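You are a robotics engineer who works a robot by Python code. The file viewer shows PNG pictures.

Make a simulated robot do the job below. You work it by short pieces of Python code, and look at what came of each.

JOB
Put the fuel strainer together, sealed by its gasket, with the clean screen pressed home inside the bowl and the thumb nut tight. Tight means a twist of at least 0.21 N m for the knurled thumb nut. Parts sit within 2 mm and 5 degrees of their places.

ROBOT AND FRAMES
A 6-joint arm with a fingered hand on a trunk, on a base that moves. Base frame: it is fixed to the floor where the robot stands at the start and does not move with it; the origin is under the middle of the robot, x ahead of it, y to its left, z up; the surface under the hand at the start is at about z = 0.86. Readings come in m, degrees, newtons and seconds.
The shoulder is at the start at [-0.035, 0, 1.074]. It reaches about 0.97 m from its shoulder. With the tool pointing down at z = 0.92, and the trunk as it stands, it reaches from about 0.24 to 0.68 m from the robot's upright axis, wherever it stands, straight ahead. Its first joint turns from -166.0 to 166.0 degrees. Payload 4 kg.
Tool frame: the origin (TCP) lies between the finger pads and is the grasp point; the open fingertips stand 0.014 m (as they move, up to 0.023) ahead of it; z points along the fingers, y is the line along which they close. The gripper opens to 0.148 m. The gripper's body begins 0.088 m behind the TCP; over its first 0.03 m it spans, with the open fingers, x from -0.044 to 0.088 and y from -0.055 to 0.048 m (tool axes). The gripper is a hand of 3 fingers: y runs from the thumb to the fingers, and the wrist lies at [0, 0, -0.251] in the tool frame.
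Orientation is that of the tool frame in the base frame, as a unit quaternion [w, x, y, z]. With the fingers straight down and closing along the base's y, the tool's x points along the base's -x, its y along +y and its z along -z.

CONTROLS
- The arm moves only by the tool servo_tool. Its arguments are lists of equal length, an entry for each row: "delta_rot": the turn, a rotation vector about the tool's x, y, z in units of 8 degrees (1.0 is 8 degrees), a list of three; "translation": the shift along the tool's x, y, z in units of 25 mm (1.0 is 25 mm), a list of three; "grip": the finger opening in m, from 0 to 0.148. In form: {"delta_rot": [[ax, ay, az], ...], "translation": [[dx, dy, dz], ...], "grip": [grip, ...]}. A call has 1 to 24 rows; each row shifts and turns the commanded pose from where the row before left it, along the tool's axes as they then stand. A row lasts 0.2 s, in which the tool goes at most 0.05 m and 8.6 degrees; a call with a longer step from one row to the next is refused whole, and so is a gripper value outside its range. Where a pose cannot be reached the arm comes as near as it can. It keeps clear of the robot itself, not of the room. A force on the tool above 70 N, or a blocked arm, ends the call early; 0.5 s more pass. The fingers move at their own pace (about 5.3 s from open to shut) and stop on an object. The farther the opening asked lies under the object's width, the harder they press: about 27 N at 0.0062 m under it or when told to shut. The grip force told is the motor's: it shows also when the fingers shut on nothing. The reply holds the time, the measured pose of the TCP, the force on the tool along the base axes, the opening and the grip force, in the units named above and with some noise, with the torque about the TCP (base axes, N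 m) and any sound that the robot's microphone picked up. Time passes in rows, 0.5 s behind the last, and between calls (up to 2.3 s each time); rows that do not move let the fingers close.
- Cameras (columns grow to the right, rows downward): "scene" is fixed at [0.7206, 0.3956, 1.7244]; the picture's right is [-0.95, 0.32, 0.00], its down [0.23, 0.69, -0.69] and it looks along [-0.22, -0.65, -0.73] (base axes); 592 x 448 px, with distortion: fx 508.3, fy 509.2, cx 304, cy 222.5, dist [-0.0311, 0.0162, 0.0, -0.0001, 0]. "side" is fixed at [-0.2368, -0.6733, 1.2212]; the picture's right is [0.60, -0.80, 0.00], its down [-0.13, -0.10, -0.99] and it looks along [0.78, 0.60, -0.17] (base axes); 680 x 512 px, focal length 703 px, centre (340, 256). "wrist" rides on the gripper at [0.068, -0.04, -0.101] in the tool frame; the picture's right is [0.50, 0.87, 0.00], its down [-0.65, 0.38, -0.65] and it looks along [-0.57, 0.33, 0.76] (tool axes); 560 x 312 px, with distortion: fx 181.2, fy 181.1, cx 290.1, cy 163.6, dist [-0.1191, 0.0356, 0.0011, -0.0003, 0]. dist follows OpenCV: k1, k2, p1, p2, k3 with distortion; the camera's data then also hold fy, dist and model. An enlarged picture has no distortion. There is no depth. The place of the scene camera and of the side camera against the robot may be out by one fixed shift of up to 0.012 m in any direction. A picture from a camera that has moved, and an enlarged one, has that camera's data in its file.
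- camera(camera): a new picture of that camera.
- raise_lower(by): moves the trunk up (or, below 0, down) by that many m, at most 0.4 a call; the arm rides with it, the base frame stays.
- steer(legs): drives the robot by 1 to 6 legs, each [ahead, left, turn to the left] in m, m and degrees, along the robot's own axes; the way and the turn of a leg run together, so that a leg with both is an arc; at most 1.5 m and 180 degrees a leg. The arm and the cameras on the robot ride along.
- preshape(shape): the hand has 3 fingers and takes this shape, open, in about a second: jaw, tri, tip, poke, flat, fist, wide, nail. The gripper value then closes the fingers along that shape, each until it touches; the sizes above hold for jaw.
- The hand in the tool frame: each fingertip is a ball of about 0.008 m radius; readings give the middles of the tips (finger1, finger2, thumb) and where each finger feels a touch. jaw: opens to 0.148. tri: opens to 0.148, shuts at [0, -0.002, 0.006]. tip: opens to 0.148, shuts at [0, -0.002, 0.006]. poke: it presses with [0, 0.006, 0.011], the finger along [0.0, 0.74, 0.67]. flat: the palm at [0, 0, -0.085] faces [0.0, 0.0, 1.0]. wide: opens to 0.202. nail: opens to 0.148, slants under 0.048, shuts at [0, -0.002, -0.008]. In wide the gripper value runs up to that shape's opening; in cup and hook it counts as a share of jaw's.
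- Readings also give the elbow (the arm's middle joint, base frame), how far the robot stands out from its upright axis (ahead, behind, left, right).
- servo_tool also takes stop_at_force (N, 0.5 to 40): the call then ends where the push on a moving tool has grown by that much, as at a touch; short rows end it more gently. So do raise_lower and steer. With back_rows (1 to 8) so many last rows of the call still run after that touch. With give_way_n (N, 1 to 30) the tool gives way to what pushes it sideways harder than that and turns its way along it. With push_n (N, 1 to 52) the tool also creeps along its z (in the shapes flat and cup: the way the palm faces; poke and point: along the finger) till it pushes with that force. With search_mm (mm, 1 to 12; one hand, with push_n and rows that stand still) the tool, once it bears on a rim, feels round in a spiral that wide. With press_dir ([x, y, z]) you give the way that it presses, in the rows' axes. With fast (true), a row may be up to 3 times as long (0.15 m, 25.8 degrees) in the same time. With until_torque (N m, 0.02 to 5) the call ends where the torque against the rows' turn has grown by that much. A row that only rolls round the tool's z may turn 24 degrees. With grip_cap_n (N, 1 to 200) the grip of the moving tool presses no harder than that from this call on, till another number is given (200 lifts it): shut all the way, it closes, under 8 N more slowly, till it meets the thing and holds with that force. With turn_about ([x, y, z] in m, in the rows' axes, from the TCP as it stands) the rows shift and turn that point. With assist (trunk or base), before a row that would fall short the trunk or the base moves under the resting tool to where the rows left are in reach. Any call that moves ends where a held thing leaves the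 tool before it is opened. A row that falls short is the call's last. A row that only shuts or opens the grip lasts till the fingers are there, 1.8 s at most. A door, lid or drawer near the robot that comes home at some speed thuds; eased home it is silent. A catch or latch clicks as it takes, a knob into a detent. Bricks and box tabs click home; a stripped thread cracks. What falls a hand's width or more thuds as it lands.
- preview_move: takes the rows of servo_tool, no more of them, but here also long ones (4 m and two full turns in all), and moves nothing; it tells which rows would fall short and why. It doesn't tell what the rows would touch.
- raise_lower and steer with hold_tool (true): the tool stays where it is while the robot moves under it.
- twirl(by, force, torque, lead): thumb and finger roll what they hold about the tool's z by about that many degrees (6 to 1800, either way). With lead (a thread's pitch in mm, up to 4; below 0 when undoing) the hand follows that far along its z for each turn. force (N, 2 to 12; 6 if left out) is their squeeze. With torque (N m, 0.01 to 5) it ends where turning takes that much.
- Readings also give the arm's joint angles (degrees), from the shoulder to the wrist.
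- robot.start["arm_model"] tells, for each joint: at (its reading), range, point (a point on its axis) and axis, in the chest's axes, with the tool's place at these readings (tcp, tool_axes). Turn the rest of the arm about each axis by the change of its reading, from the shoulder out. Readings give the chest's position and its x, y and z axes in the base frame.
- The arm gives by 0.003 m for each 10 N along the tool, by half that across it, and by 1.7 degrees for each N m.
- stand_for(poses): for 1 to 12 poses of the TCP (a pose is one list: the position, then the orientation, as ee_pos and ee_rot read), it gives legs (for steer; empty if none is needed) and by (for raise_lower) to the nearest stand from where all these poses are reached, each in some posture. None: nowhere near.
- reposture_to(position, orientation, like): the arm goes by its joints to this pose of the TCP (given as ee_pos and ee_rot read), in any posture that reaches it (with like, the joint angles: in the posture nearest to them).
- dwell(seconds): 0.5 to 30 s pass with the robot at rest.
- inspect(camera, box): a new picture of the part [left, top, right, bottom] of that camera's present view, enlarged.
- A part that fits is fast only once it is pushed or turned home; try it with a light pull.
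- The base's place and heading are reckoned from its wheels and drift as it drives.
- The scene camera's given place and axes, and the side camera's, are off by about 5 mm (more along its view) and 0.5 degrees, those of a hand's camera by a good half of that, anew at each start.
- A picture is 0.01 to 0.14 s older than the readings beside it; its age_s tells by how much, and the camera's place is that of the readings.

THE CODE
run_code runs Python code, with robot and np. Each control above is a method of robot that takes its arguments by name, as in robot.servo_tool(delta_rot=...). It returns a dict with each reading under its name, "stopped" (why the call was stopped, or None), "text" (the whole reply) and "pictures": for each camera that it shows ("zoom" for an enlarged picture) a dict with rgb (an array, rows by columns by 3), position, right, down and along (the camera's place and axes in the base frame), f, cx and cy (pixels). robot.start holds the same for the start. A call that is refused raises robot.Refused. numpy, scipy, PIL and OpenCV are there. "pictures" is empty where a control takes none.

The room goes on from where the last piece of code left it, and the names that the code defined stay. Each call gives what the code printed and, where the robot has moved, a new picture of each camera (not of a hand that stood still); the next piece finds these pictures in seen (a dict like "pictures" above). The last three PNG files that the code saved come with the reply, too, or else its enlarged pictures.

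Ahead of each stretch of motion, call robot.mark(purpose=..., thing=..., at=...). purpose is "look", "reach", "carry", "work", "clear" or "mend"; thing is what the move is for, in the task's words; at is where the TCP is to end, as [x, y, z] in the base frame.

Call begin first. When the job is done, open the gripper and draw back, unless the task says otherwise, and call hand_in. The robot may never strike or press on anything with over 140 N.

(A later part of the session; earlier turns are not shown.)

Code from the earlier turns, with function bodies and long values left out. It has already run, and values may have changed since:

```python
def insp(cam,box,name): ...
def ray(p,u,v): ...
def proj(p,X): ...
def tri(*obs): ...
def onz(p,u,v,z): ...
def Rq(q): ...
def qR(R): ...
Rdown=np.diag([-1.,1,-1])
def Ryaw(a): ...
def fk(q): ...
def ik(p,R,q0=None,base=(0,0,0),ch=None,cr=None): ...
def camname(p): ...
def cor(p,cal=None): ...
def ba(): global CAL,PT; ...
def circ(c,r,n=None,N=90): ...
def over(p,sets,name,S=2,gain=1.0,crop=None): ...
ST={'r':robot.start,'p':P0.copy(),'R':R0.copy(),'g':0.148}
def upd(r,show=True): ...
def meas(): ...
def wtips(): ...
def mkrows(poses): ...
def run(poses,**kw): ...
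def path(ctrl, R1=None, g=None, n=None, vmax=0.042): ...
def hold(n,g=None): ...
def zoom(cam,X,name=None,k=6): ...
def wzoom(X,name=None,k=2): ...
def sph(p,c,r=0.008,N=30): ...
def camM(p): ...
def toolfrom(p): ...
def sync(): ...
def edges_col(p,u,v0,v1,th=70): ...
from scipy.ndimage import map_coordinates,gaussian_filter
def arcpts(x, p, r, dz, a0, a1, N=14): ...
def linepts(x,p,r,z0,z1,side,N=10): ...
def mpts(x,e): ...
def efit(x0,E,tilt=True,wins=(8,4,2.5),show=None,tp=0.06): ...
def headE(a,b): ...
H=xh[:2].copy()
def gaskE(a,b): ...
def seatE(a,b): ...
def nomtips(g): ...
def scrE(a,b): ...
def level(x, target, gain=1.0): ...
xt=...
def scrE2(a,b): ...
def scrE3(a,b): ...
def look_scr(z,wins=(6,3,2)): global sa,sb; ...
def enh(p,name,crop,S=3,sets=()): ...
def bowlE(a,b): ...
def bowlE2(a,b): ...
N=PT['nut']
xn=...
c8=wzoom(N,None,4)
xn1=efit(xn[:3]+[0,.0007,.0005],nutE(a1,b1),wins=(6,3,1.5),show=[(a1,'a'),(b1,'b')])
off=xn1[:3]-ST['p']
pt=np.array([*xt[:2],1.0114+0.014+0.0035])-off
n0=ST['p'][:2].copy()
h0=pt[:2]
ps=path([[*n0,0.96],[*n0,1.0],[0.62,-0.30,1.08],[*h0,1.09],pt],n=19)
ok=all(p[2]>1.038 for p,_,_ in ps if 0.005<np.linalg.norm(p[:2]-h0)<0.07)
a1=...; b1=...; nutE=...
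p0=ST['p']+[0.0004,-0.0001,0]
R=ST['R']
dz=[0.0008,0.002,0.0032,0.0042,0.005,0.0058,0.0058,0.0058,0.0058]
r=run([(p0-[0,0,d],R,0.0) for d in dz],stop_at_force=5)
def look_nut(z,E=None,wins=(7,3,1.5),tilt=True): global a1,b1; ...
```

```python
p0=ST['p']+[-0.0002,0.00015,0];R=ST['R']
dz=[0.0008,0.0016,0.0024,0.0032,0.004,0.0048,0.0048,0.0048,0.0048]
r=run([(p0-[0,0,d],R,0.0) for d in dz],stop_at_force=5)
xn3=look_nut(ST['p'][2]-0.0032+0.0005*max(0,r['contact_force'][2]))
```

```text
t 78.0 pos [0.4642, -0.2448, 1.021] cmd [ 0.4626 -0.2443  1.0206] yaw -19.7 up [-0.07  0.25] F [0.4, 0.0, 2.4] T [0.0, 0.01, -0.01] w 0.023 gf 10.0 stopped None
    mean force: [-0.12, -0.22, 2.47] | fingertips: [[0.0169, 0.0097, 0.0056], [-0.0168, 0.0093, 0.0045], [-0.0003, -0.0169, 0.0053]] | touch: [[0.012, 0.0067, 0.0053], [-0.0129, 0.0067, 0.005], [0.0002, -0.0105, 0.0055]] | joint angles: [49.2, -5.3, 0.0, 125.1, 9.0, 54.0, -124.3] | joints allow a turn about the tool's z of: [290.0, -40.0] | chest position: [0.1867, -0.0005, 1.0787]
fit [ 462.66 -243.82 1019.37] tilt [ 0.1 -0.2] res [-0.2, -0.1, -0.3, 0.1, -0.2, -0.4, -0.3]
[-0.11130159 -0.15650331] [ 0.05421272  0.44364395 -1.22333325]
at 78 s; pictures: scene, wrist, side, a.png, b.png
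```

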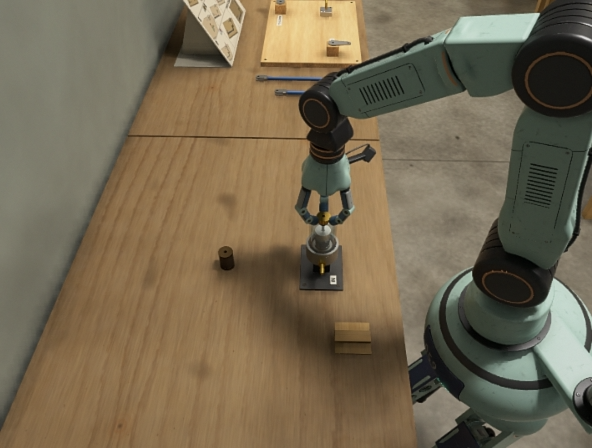

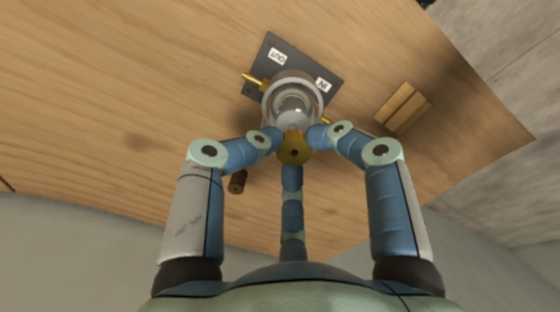

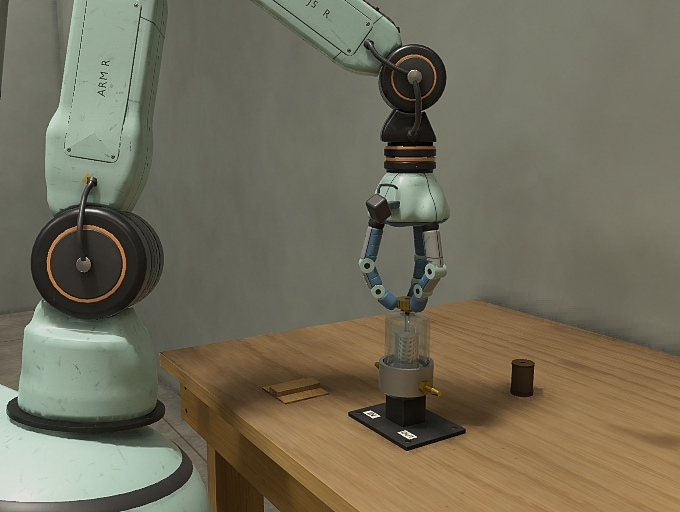

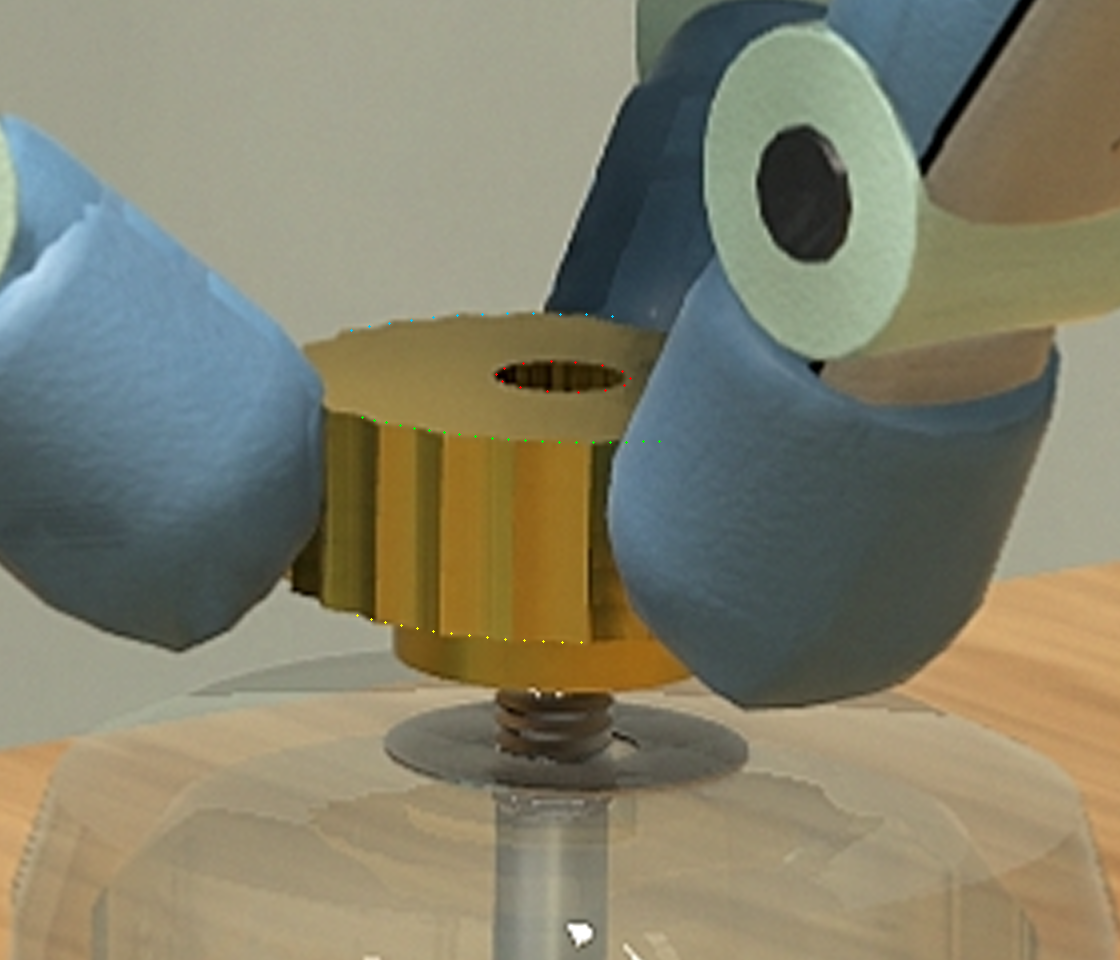

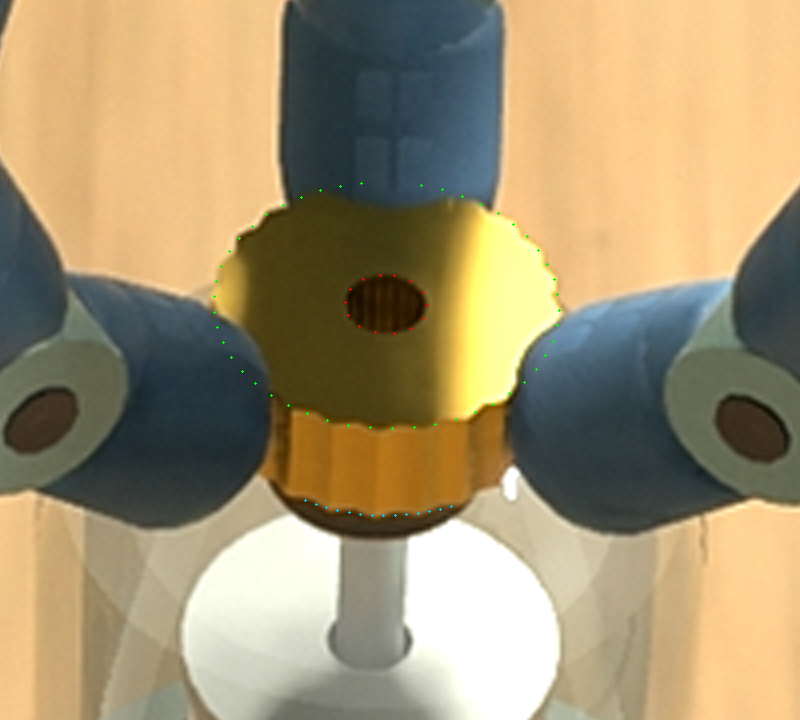

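```python
ECC=np.array([-0.0003,0.0016,0]);AX=(ST['p']+ST['R']@ECC)[:2];YAW=[-19.8]
def turnposes(deg,dz,g,step=24,ease=True):
    n=int(np.ceil(abs(deg)/(step-0.2)))+(1 if ease else 0)
    w=np.ones(n)
    if ease and n>2: w[0]=w[-1]=0.5
    u=np.cumsum(w)/w.sum();z0=ST['p'][2];out=[]
    for k in u:
        R=Ryaw(YAW[0]-deg*k);out.append((np.array([*AX,z0-dz*k])-R@ECC,R,g))
    return out
def measyaw(near):
    M=meas()[1]@Rdown.T;y=np.degrees(np.arctan2(M[1,0],M[0,0]));return y+360*np.round((near-y)/360)
def turn(deg,dz,g,step=24,ease=True,tail=0,**kw):
    ps=turnposes(deg,dz,g,step,ease);z0=ST['p'][2];y0=YAW[0]
    r=run(ps+[ps[-1]]*tail,**kw)
    if r['stopped']:
        YAW[0]=measyaw(-19.8-(r['joint angles'][6]+124.3));ST['R']=Ryaw(YAW[0])
        ST['p']=np.array([*AX,z0-dz*(y0-YAW[0])/deg])-ST['R']@ECC
    else: YAW[0]-=deg
    return r
robot.mark(purpose='work',thing='thumb nut',at=[float(AX[0]),float(AX[1]),1.017])
r=turn(285,0.0006,0.0,tail=2,until_torque=0.15)
def nutE2(a,b): return [('a',a,.0033,0,-170,170),('a',b,.0033,0,-170,170),('a',b,.0138,0,-170,170,48)]
xn4=look_nut(1.0186,nutE2,tilt=False,wins=(5,3,1.5))
```

```text
t 81.1 pos [0.4674, -0.2452, 1.0196] cmd [ 0.4646 -0.244   1.02  ] yaw 55.2 up [-0.11  0.46] F [-0.2, -0.1, 3.2] T [-0.01, 0.02, 0.01] w 0.0238 gf 9.8 stopped None
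    mean force: [-0.6, -0.76, 3.36] | fingertips: [[0.0176, 0.01, 0.0046], [-0.0183, 0.0097, 0.0049], [-0.0008, -0.0176, 0.0051]] | touch: [[0.0119, 0.0069, 0.0052], [-0.0137, 0.0063, 0.0052], [-0.0002, -0.012, 0.0055]] | joint angles: [48.9, -5.1, 0.0, 125.1, 8.8, 53.6, 161.2] | joints allow a turn about the tool's z of: [10.0, -330.0] | chest position: [0.1867, -0.0005, 1.0786]
fit [ 462.64 -244.42 1018.02] tilt [-0. -0.] res [-0.2, -0.3, -0.6]
[-0.13466724 -0.75515498] [-1.9360225  -0.39930911 -1.97455818]
at 81 s; pictures: scene, wrist, side, a.png, b.png
```

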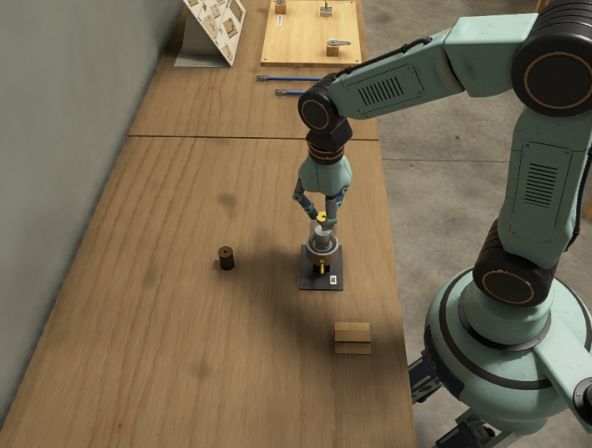

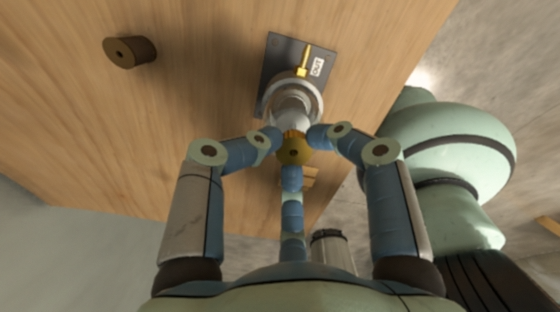

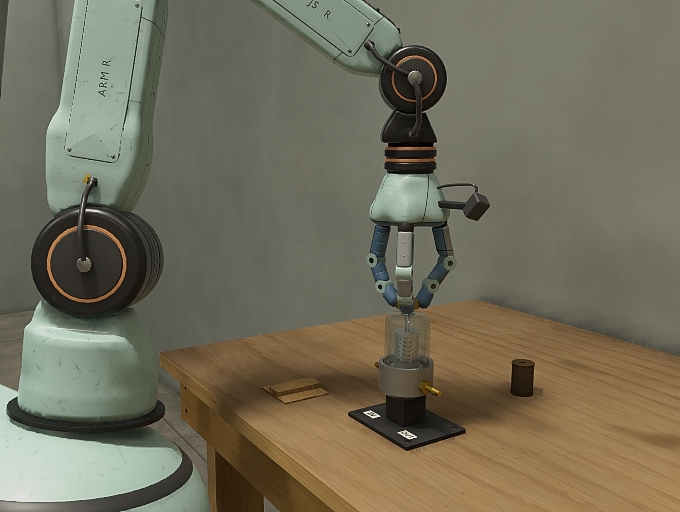

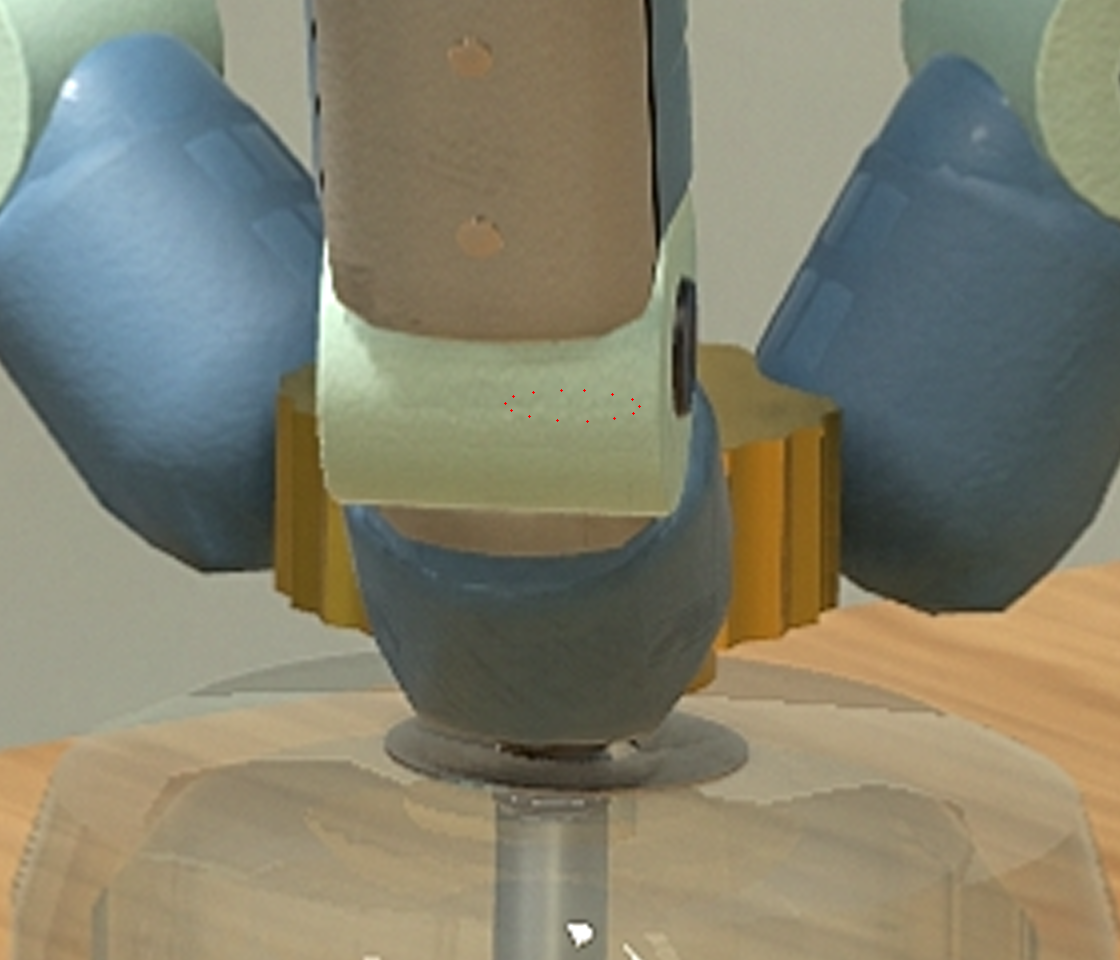

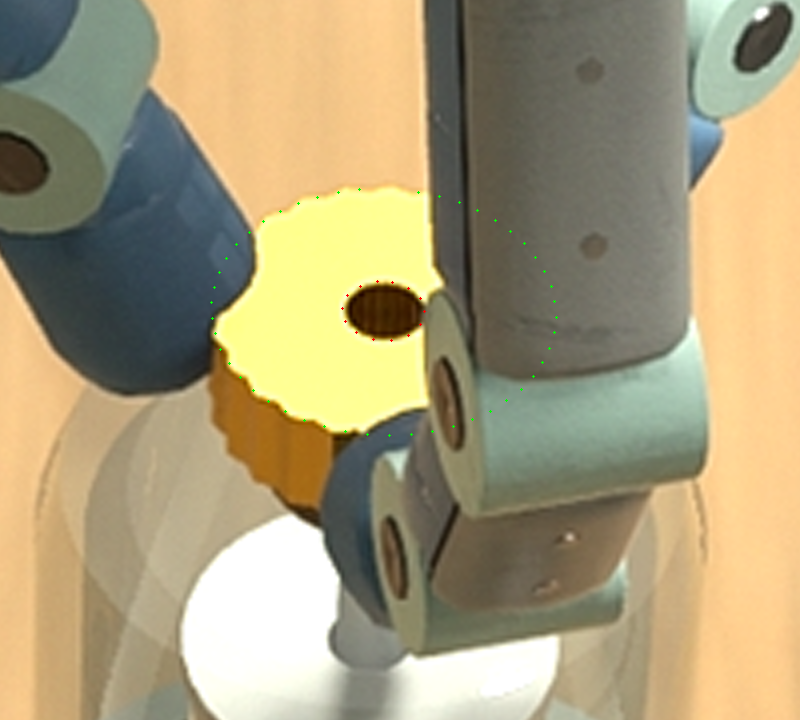

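```python
def nutz(z0,name='b'):
    # height of the nut's top on the stud's axis, from its hole in the scene camera
    p=zoom('scene',[*H,1.015]);zs=z0+np.arange(-.0016,.0016,.00002);im=gaussian_filter(p['rgb'][...,:2].astype(float).mean(2),.6);sc_=[]
    for z in zs:
        x=np.array([.46266,-.24382,z,0,0]);o=proj(cor(p),arcpts(x,p,.0036,0,-180,180,40));i=proj(cor(p),arcpts(x,p,.0028,0,-180,180,40))
        sc_.append((map_coordinates(im,o.T[::-1],order=1)-map_coordinates(im,i.T[::-1],order=1)).mean())
    z=zs[int(np.argmax(sc_))];print('   nut top',round(z*1000,2),'score',round(max(sc_),1))
    over(p,[circ([.46266,-.24382,z],.0033,N=12)],name,S=4,gain=1.3,crop=[200,140,400,320]);return z
def regrip(deg,znut):
    g=0.038
    ps=hold(1,g)+turnposes(-deg,ST['p'][2]-(znut+0.0032),g)
    ps+=[(ps[-1][0],ps[-1][1],0.0)]
    r=run(ps);YAW[0]+=deg;return r
z=nutz(1.0186)
robot.mark(purpose='work',thing='thumb nut',at=[float(AX[0]),float(AX[1]),1.018])
r=regrip(320,z)
z=nutz(z,'a')
if not r['stopped']:
    r=turn(320,0.00089,0.0,until_torque=0.15)
    z=nutz(z-0.00089)
over(zoom('side',[*H,1.015]),[],'c',S=4,gain=1.5,crop=[200,140,480,380])
```

```text
nut top 1018.6 score 124.0
t 86.6 pos [0.4669, -0.2449, 1.0193] cmd [ 0.4636 -0.2445  1.0218] yaw 15.5 up [0.11 0.02] F [0.2, 0.0, -1.2] T [0.0, -0.05, 0.04] w 0.022 gf 10.2 stopped None
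    fingertips: [[0.0169, 0.0099, 0.0058], [-0.017, 0.0098, 0.0056], [0.0, -0.0178, 0.0066]] | touch: [[0.0123, 0.0081, 0.0064], [-0.012, 0.0065, 0.0057], [-0.0017, -0.0115, 0.0061]] | joint angles: [49.1, -4.9, 0.0, 124.9, 9.0, 54.1, -159.4] | joints allow a turn about the tool's z of: [330.0, -10.0] | chest position: [0.1868, -0.0006, 1.0786]
   nut top 1018.6 score 145.6
t 90.2 pos [0.4668, -0.2454, 1.0189] cmd [ 0.4646 -0.244   1.0209] yaw 55.2 up [-0.05  0.1 ] F [-0.5, -2.3, -0.4] T [0.0, 0.01, 0.02] w 0.0224 gf 10.1 stopped None
    fingertips: [[0.0169, 0.0099, 0.0058], [-0.017, 0.0089, 0.0053], [0.0007, -0.017, 0.0052]] | touch: [[0.0119, 0.009, 0.0063], [-0.0125, 0.0057, 0.0061], [-0.0009, -0.0115, 0.0043]] | joint angles: [48.8, -5.0, 0.0, 125.2, 8.9, 53.5, 161.2] | joints allow a turn about the tool's z of: [10.0, -330.0] | chest position: [0.1867, -0.0009, 1.0786]
   nut top 1017.69 score 112.7
at 90 s; pictures: scene, wrist, side, a.png, b.png, c.png
```

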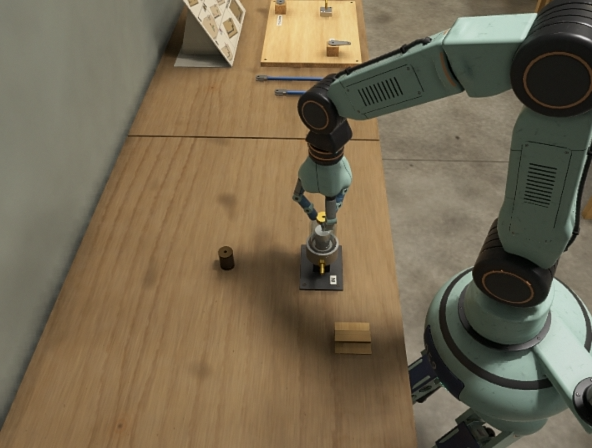

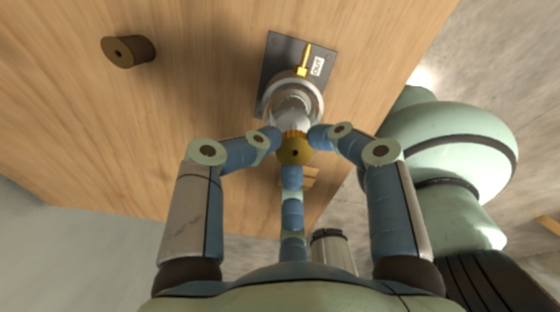

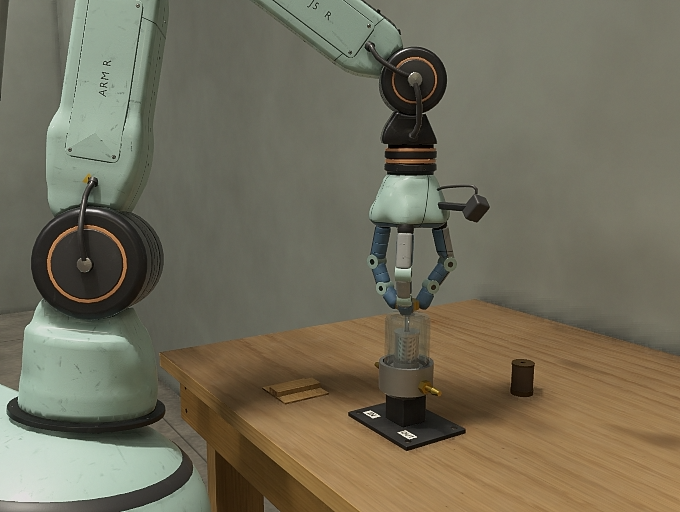

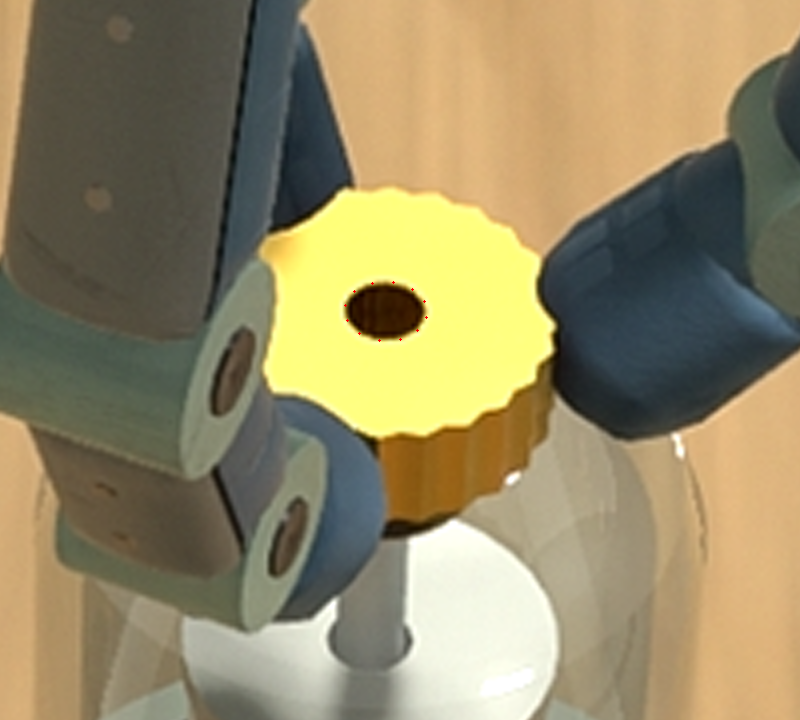

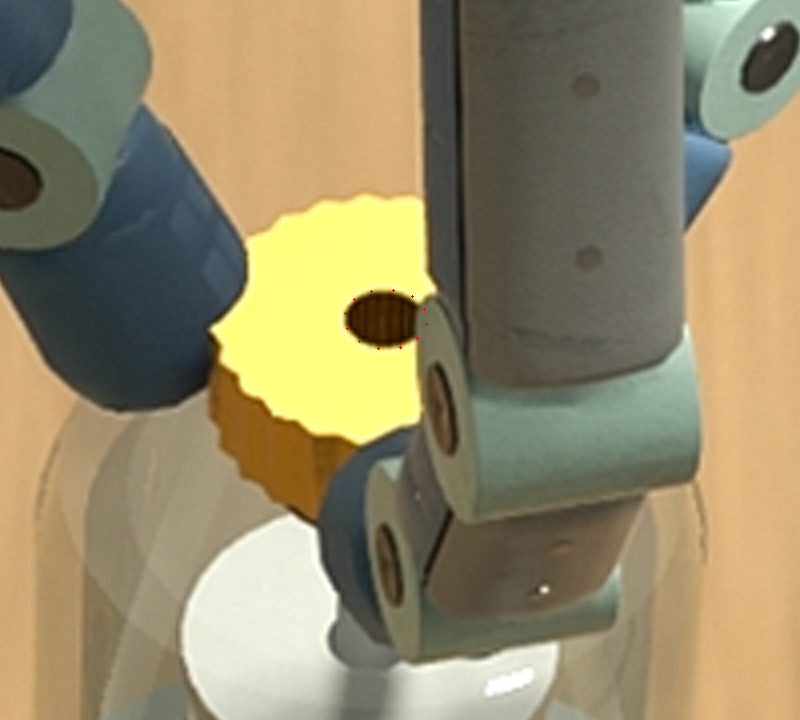

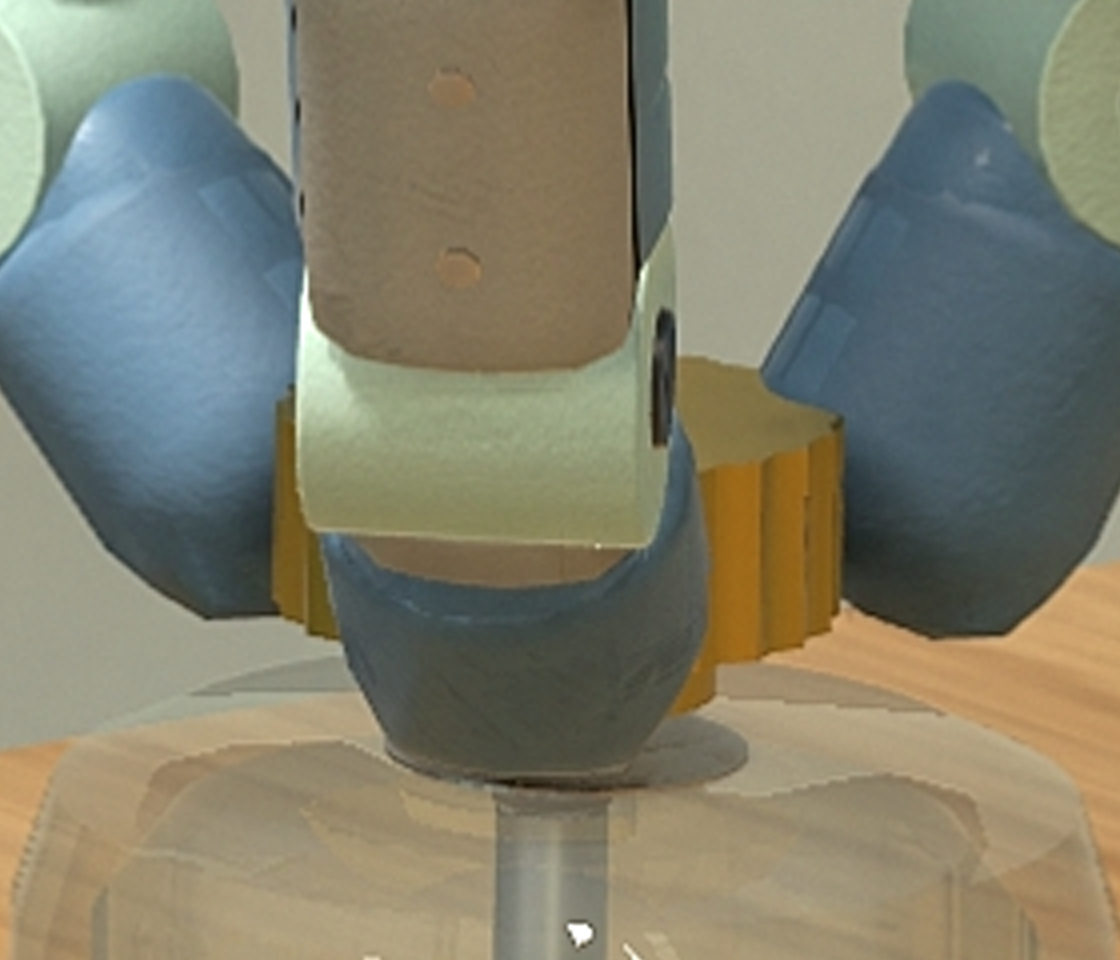

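```python
ST['p']=ST['p']+[0.0005,0.0005,-0.001]
for k in range(3):
    robot.mark(purpose='work',thing='thumb nut',at=[float(AX[0]),float(AX[1]),float(z+0.0023)])
    r=regrip(320,z)
    if r['stopped']: break
    r=turn(320,0.00089,0.0,until_torque=0.15)
    z=nutz(z-0.00089)
    if r['stopped'] or np.linalg.norm(r['contact_force'])>6: break
over(zoom('side',[*H,1.015]),[],'c',S=4,gain=1.5,crop=[200,140,480,380])
over(wzoom(ST['p']-[0,0,.003],None,4),[],'a')
```

```text
t 95.9 pos [0.4642, -0.2444, 1.0212] cmd [ 0.4636 -0.2445  1.0209] yaw 15.3 up [0.08 0.24] F [-0.1, 0.6, -0.4] T [0.02, 0.02, -0.03] w 0.0222 gf 7.8 stopped None
    fingertips: [[0.0154, 0.0088, 0.0061], [-0.017, 0.0102, 0.0054], [-0.0001, -0.0178, 0.0047]] | touch: [[0.0109, 0.008, 0.006], [-0.0124, 0.0067, 0.0061], [-0.0012, -0.013, 0.0049]] | joint angles: [49.2, -5.2, 0.0, 125.2, 9.0, 53.8, -159.2] | joints allow a turn about the tool's z of: [330.0, -10.0] | chest position: [0.1868, -0.0005, 1.0786]
t 99.3 pos [0.4671, -0.2453, 1.0194] cmd [ 0.4646 -0.244   1.02  ] yaw 55.2 up [-0.1  -0.05] F [-1.5, -2.6, 0.9] T [-0.01, 0.02, 0.0] w 0.0223 gf 9.8 stopped None
    fingertips: [[0.0155, 0.0101, 0.006], [-0.017, 0.0102, 0.0054], [-0.0001, -0.0178, 0.0047]] | touch: [[0.011, 0.0083, 0.0057], [-0.0121, 0.0068, 0.0064], [-0.0006, -0.0119, 0.0052]] | joint angles: [49.1, -5.0, 0.0, 125.1, 9.2, 53.7, 160.7] | joints allow a turn about the tool's z of: [10.0, -330.0] | chest position: [0.1866, -0.0009, 1.0786]
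   nut top 1016.8 score 118.1
t 104.8 pos [0.4653, -0.2443, 1.0191] cmd [ 0.4636 -0.2445  1.02  ] yaw 15.2 up [-0.24  0.08] F [-0.2, 0.0, -0.8] T [0.01, 0.0, -0.02] w 0.0214 gf 6.9 stopped None
    fingertips: [[0.0153, 0.0087, 0.0062], [-0.017, 0.0102, 0.0054], [-0.0001, -0.0181, 0.0052]] | touch: [[0.0107, 0.0068, 0.006], [-0.0122, 0.0082, 0.0056], [-0.0019, -0.0134, 0.0066]] | joint angles: [49.3, -5.1, 0.0, 125.4, 9.2, 53.5, -159.4] | joints allow a turn about the tool's z of: [330.0, -10.0] | chest position: [0.1868, -0.0006, 1.0786]
t 108.4 pos [0.4663, -0.2438, 1.0181] cmd [ 0.4646 -0.244   1.0191] yaw 54.9 up [-0.    0.26] F [-0.7, -2.3, -0.3] T [-0.01, 0.01, 0.01] w 0.0221 gf 9.1 stopped None
    fingertips: [[0.0153, 0.0087, 0.0062], [-0.0166, 0.0095, 0.0056], [0.0003, -0.019, 0.0057]] | touch: [[0.0111, 0.0086, 0.0065], [-0.0127, 0.0064, 0.0053], [-0.0019, -0.0135, 0.0058]] | joint angles: [48.9, -5.0, 0.0, 125.4, 8.9, 53.3, 161.2] | joints allow a turn about the tool's z of: [10.0, -330.0] | chest position: [0.1867, -0.0009, 1.0787]
   nut top 1015.93 score 118.4
t 113.7 pos [0.4658, -0.2454, 1.0179] cmd [ 0.4636 -0.2445  1.0191] yaw 15.2 up [0. 0.] F [1.5, -0.2, -0.3] T [-0.02, -0.02, -0.01] w 0.0223 gf 7.3 stopped None
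    fingertips: [[0.0153, 0.0087, 0.0062], [-0.0173, 0.0099, 0.0059], [-0.0001, -0.018, 0.0053]] | touch: [[0.0109, 0.0069, 0.0055], [-0.0114, 0.0074, 0.0059], [-0.0003, -0.0123, 0.0055]] | joint angles: [49.2, -4.8, 0.0, 125.2, 9.1, 53.6, -159.3] | joints allow a turn about the tool's z of: [330.0, -10.0] | chest position: [0.1869, -0.0006, 1.0786]
t 117.1 pos [0.4661, -0.2457, 1.0173] cmd [ 0.4646 -0.244   1.0182] yaw 55.2 up [-0.    0.26] F [0.5, -4.1, 0.0] T [-0.03, -0.01, 0.08] w 0.0223 gf 9.8 stopped None
    fingertips: [[0.0153, 0.0087, 0.0062], [-0.0164, 0.01, 0.0058], [-0.0001, -0.018, 0.0053]] | touch: [[0.0111, 0.0061, 0.0062], [-0.0116, 0.0066, 0.0058], [-0.0009, -0.013, 0.0053]] | joint angles: [48.9, -4.9, 0.0, 125.5, 8.9, 53.2, 161.2] | joints allow a turn about the tool's z of: [10.0, -330.0] | chest position: [0.1869, -0.001, 1.0787]
   nut top 1015.04 score 102.3
at 117 s; pictures: scene, wrist, side, b.png, c.png, a.png
```

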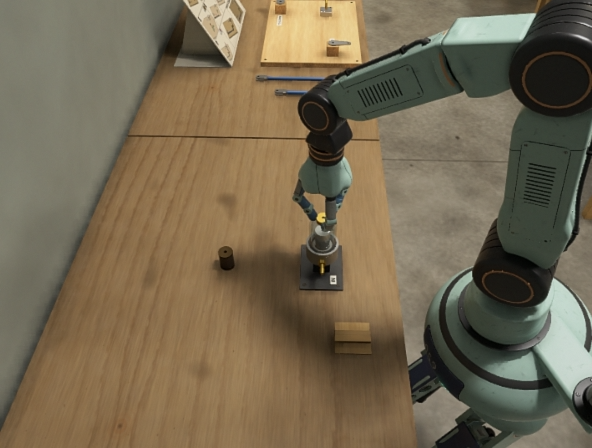

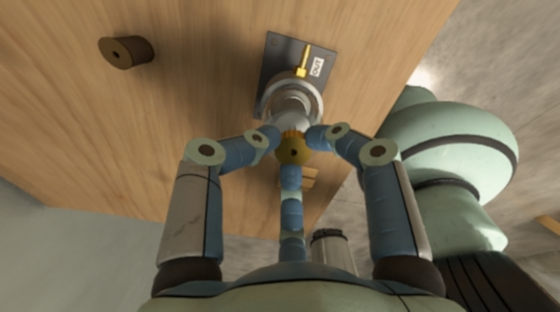

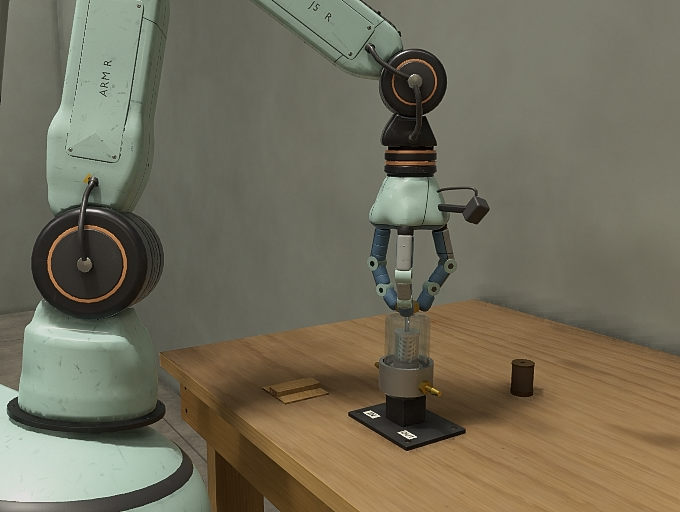

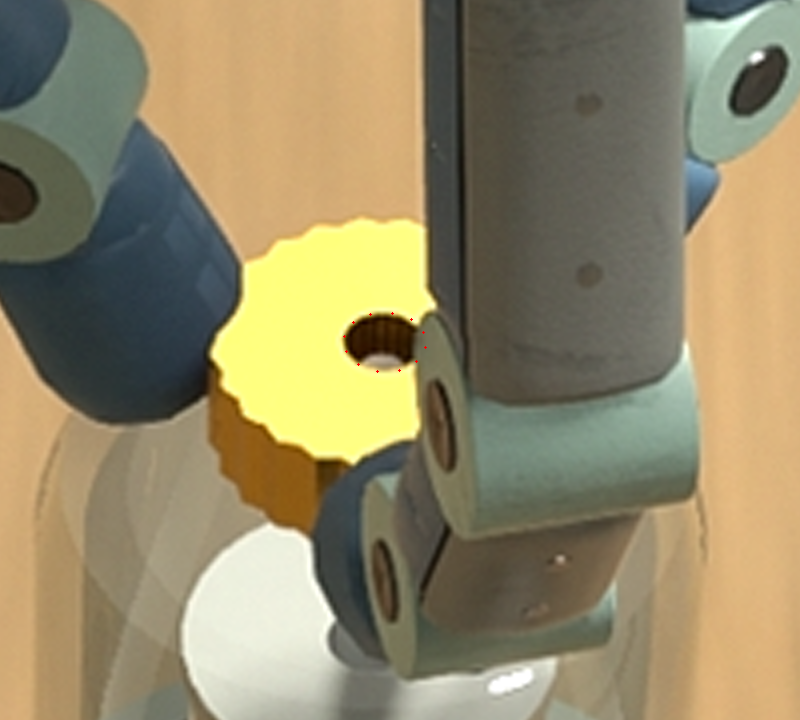

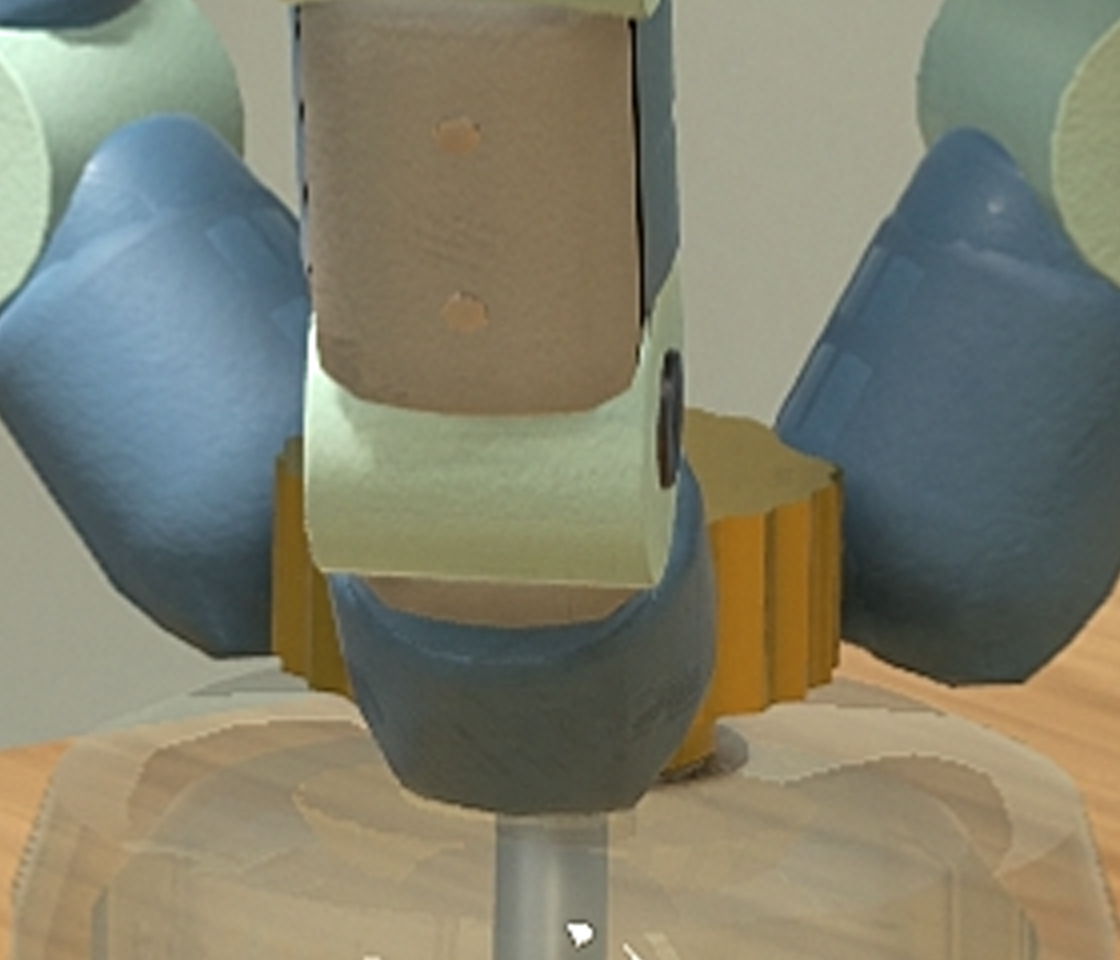

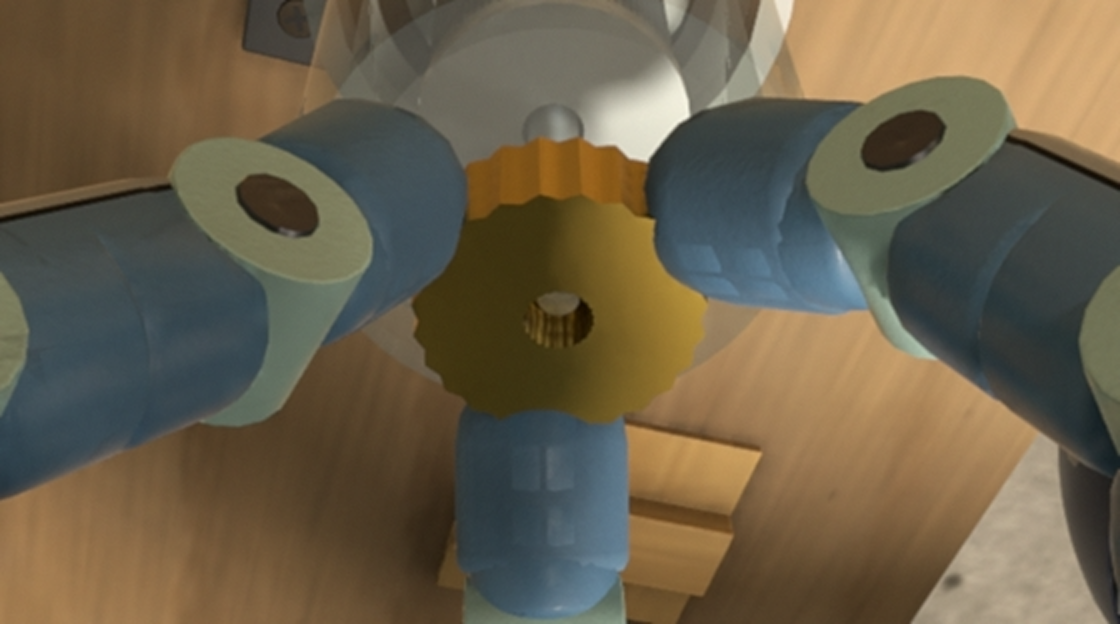

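```python
robot.mark(purpose='work',thing='thumb nut',at=[float(AX[0]),float(AX[1]),1.0177])
r=regrip(320,z)
r=turn(90,0.00025,0.0,until_torque=0.15,grip_cap_n=18)
if not r['stopped']:
    r=turn(170,0.00047,0.0,step=8,ease=False,until_torque=0.13)
print(YAW)
T=[robot.dwell(seconds=0.5)['ft_torque'][2] for i in range(2)];print(T)
z=nutz(z-0.0005)
over(zoom('side',[*H,1.015]),[],'c',S=4,gain=1.5,crop=[200,140,480,380])
over(wzoom(ST['p']-[0,0,.003],None,4),[],'a')
```

```text
t 122.8 pos [0.4662, -0.2454, 1.0163] cmd [ 0.4636 -0.2445  1.0182] yaw 15.1 up [-0.02  0.11] F [1.0, -0.8, 0.0] T [-0.02, 0.02, -0.02] w 0.0211 gf 6.9 stopped None
    fingertips: [[0.0153, 0.0087, 0.0062], [-0.0173, 0.01, 0.0061], [-0.0001, -0.018, 0.0053]] | touch: [[0.011, 0.0069, 0.0058], [-0.0126, 0.0095, 0.0058], [-0.0005, -0.0131, 0.0061]] | joint angles: [49.1, -4.7, 0.0, 125.4, 9.0, 53.4, -159.2] | joints allow a turn about the tool's z of: [330.0, -10.0] | chest position: [0.1869, -0.0007, 1.0787]
t 124.5 pos [0.4629, -0.2425, 1.0169] cmd [ 0.4618 -0.243   1.018 ] yaw -74.8 up [0.03 0.41] F [-0.1, 0.5, -0.6] T [-0.04, -0.02, 0.02] w 0.0211 gf 12.6 stopped None
    fingertips: [[0.0159, 0.0098, 0.0049], [-0.0168, 0.0113, 0.0057], [0.0, -0.0166, 0.0063]] | touch: [[0.0104, 0.0072, 0.0055], [-0.0115, 0.0092, 0.0062], [-0.0023, -0.0117, 0.0057]] | joint angles: [48.9, -5.2, 0.0, 126.0, 8.9, 52.9, -69.0] | joints allow a turn about the tool's z of: [240.0, -100.0] | chest position: [0.1869, -0.0005, 1.0786]
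t 129.4 pos [0.468, -0.2453, 1.0154] cmd [ 0.465  -0.2425  1.0175] yaw 115.0 up [-0.04  0.16] F [1.4, -3.5, -1.0] T [0.0, -0.04, 0.08] w 0.021 gf 18.0 stopped None
    fingertips: [[0.0159, 0.0098, 0.0049], [-0.0171, 0.0107, 0.006], [0.0, -0.0166, 0.0063]] | touch: [[0.0113, 0.0064, 0.0055], [-0.0118, 0.0093, 0.0054], [-0.001, -0.0115, 0.006]] | joint angles: [48.6, -4.7, 0.0, 125.4, 8.9, 53.1, 101.6] | joints allow a turn about the tool's z of: [70.0, -270.0] | chest position: [0.1871, -0.0011, 1.0787]
[-244.8]
[0.04, 0.05]
   nut top 1014.26 score 120.6
at 130 s; pictures: scene, wrist, side, b.png, c.png, a.png
```

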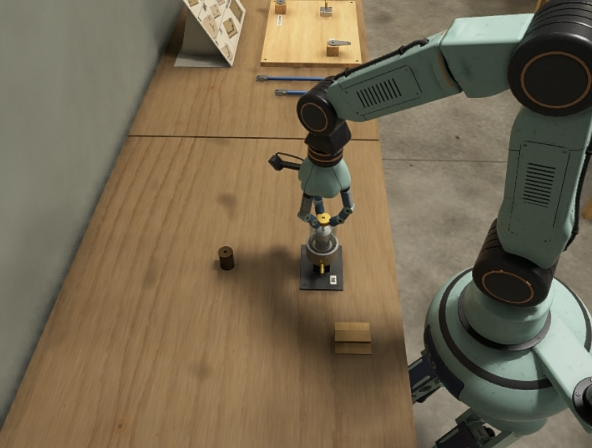

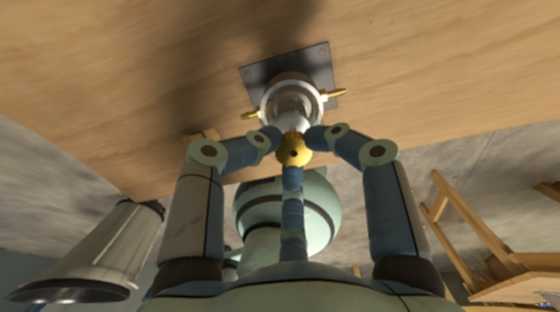

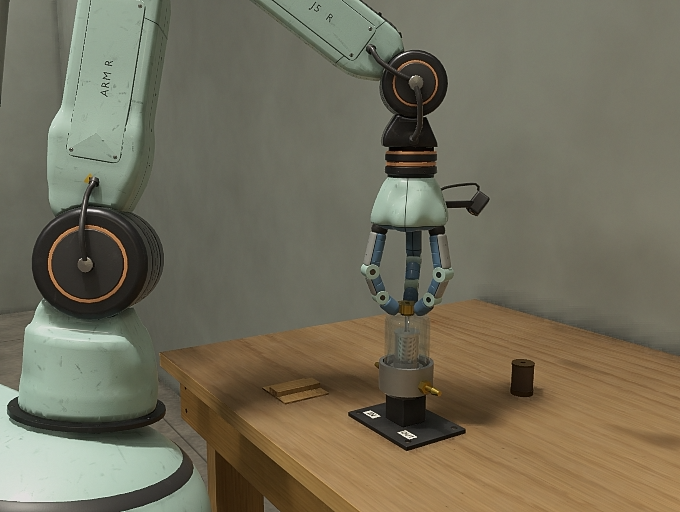

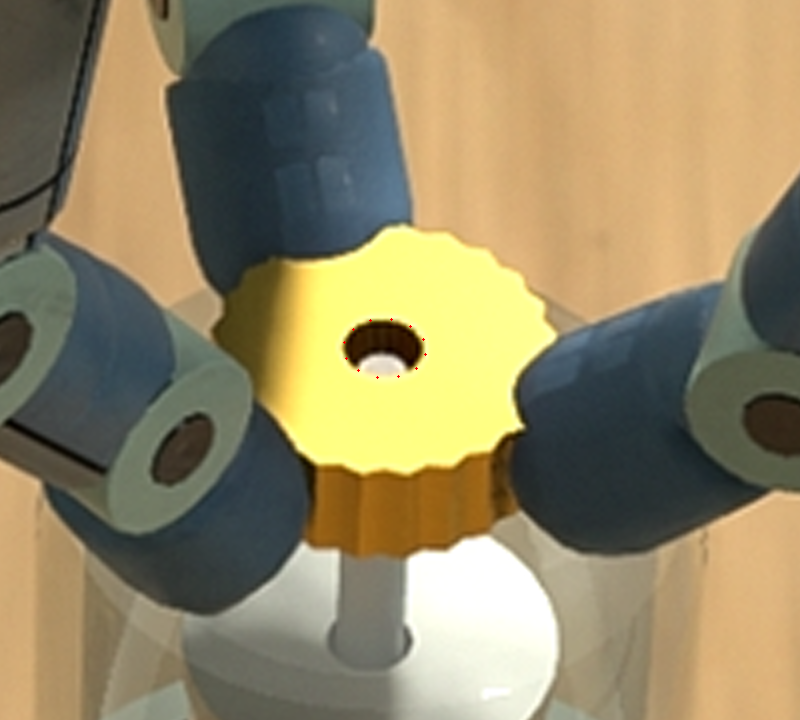

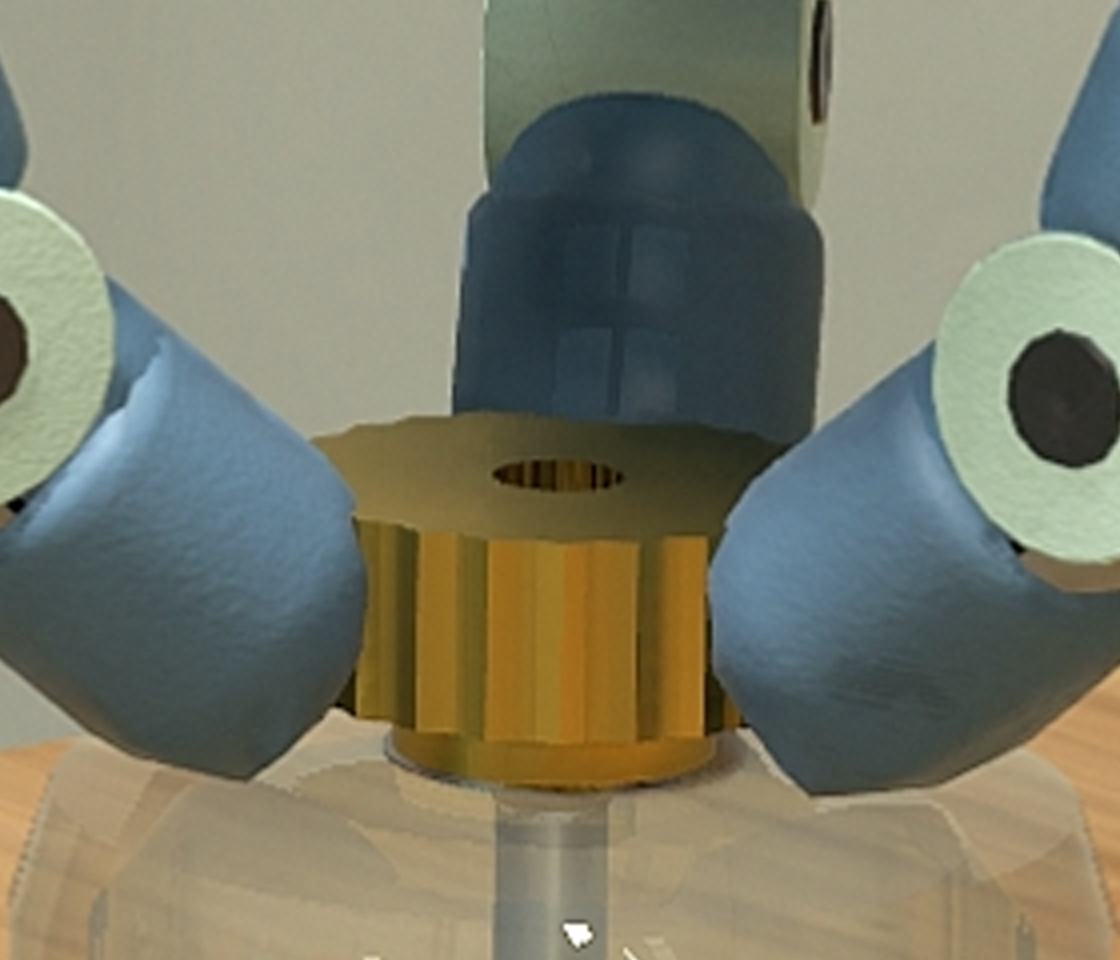

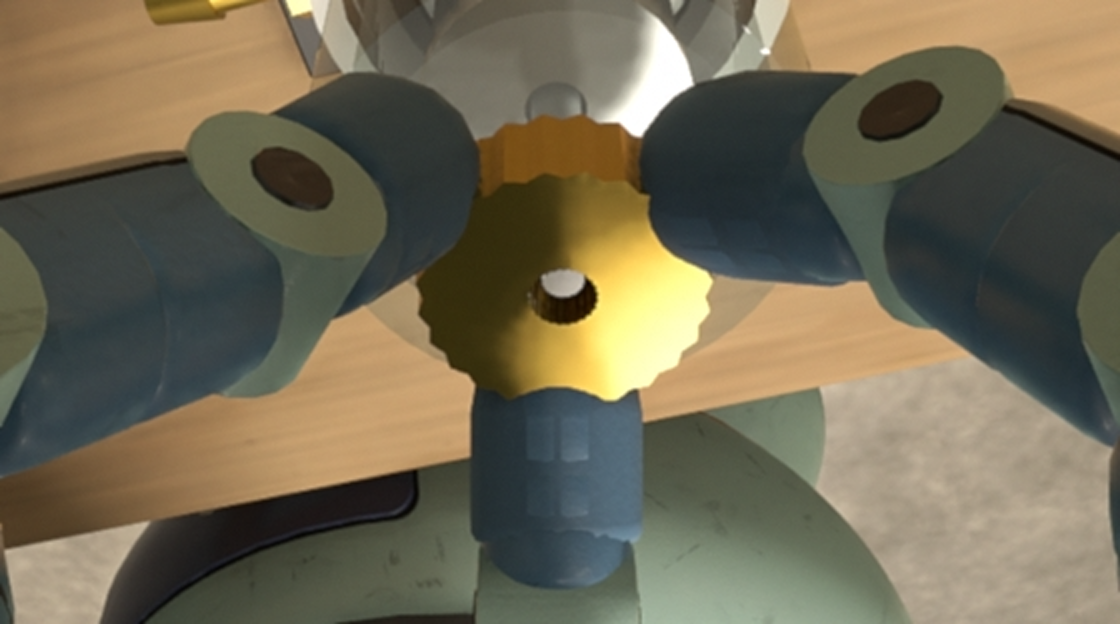

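```python
r=turn(63,0.00017,0.0,step=5,ease=False,until_torque=0.2)
print(YAW)
T=[robot.dwell(seconds=0.5)['ft_torque'][2] for i in range(2)];print(T)
z=nutz(z-0.0001)
over(zoom('side',[*H,1.015]),[],'c',S=4,gain=1.5,crop=[200,140,480,380])
over(wzoom(ST['p']-[0,0,.003],None,4),[],'a')
```

```text
t 133.8 pos [0.4663, -0.2449, 1.0157] cmd [ 0.4645 -0.2441  1.0173] yaw 52.5 up [0.1  0.31] F [-1.3, -2.6, 0.1] T [-0.01, -0.01, 0.26] w 0.021 gf 18.2 stopped None
    fingertips: [[0.0163, 0.0071, 0.0051], [-0.0154, 0.0108, 0.0056], [0.0, -0.0166, 0.0063]] | touch: [[0.0113, 0.0057, 0.0053], [-0.0119, 0.0084, 0.0062], [-0.001, -0.0122, 0.0052]] | joint angles: [48.8, -4.7, 0.0, 125.5, 8.7, 52.9, 164.0] | joints allow a turn about the tool's z of: [0.0, -330.0] | chest position: [0.1868, -0.001, 1.0786]
[-307.8]
[0.25, 0.21]
   nut top 1014.16 score 65.3
at 135 s; pictures: scene, wrist, side, b.png, c.png, a.png
```

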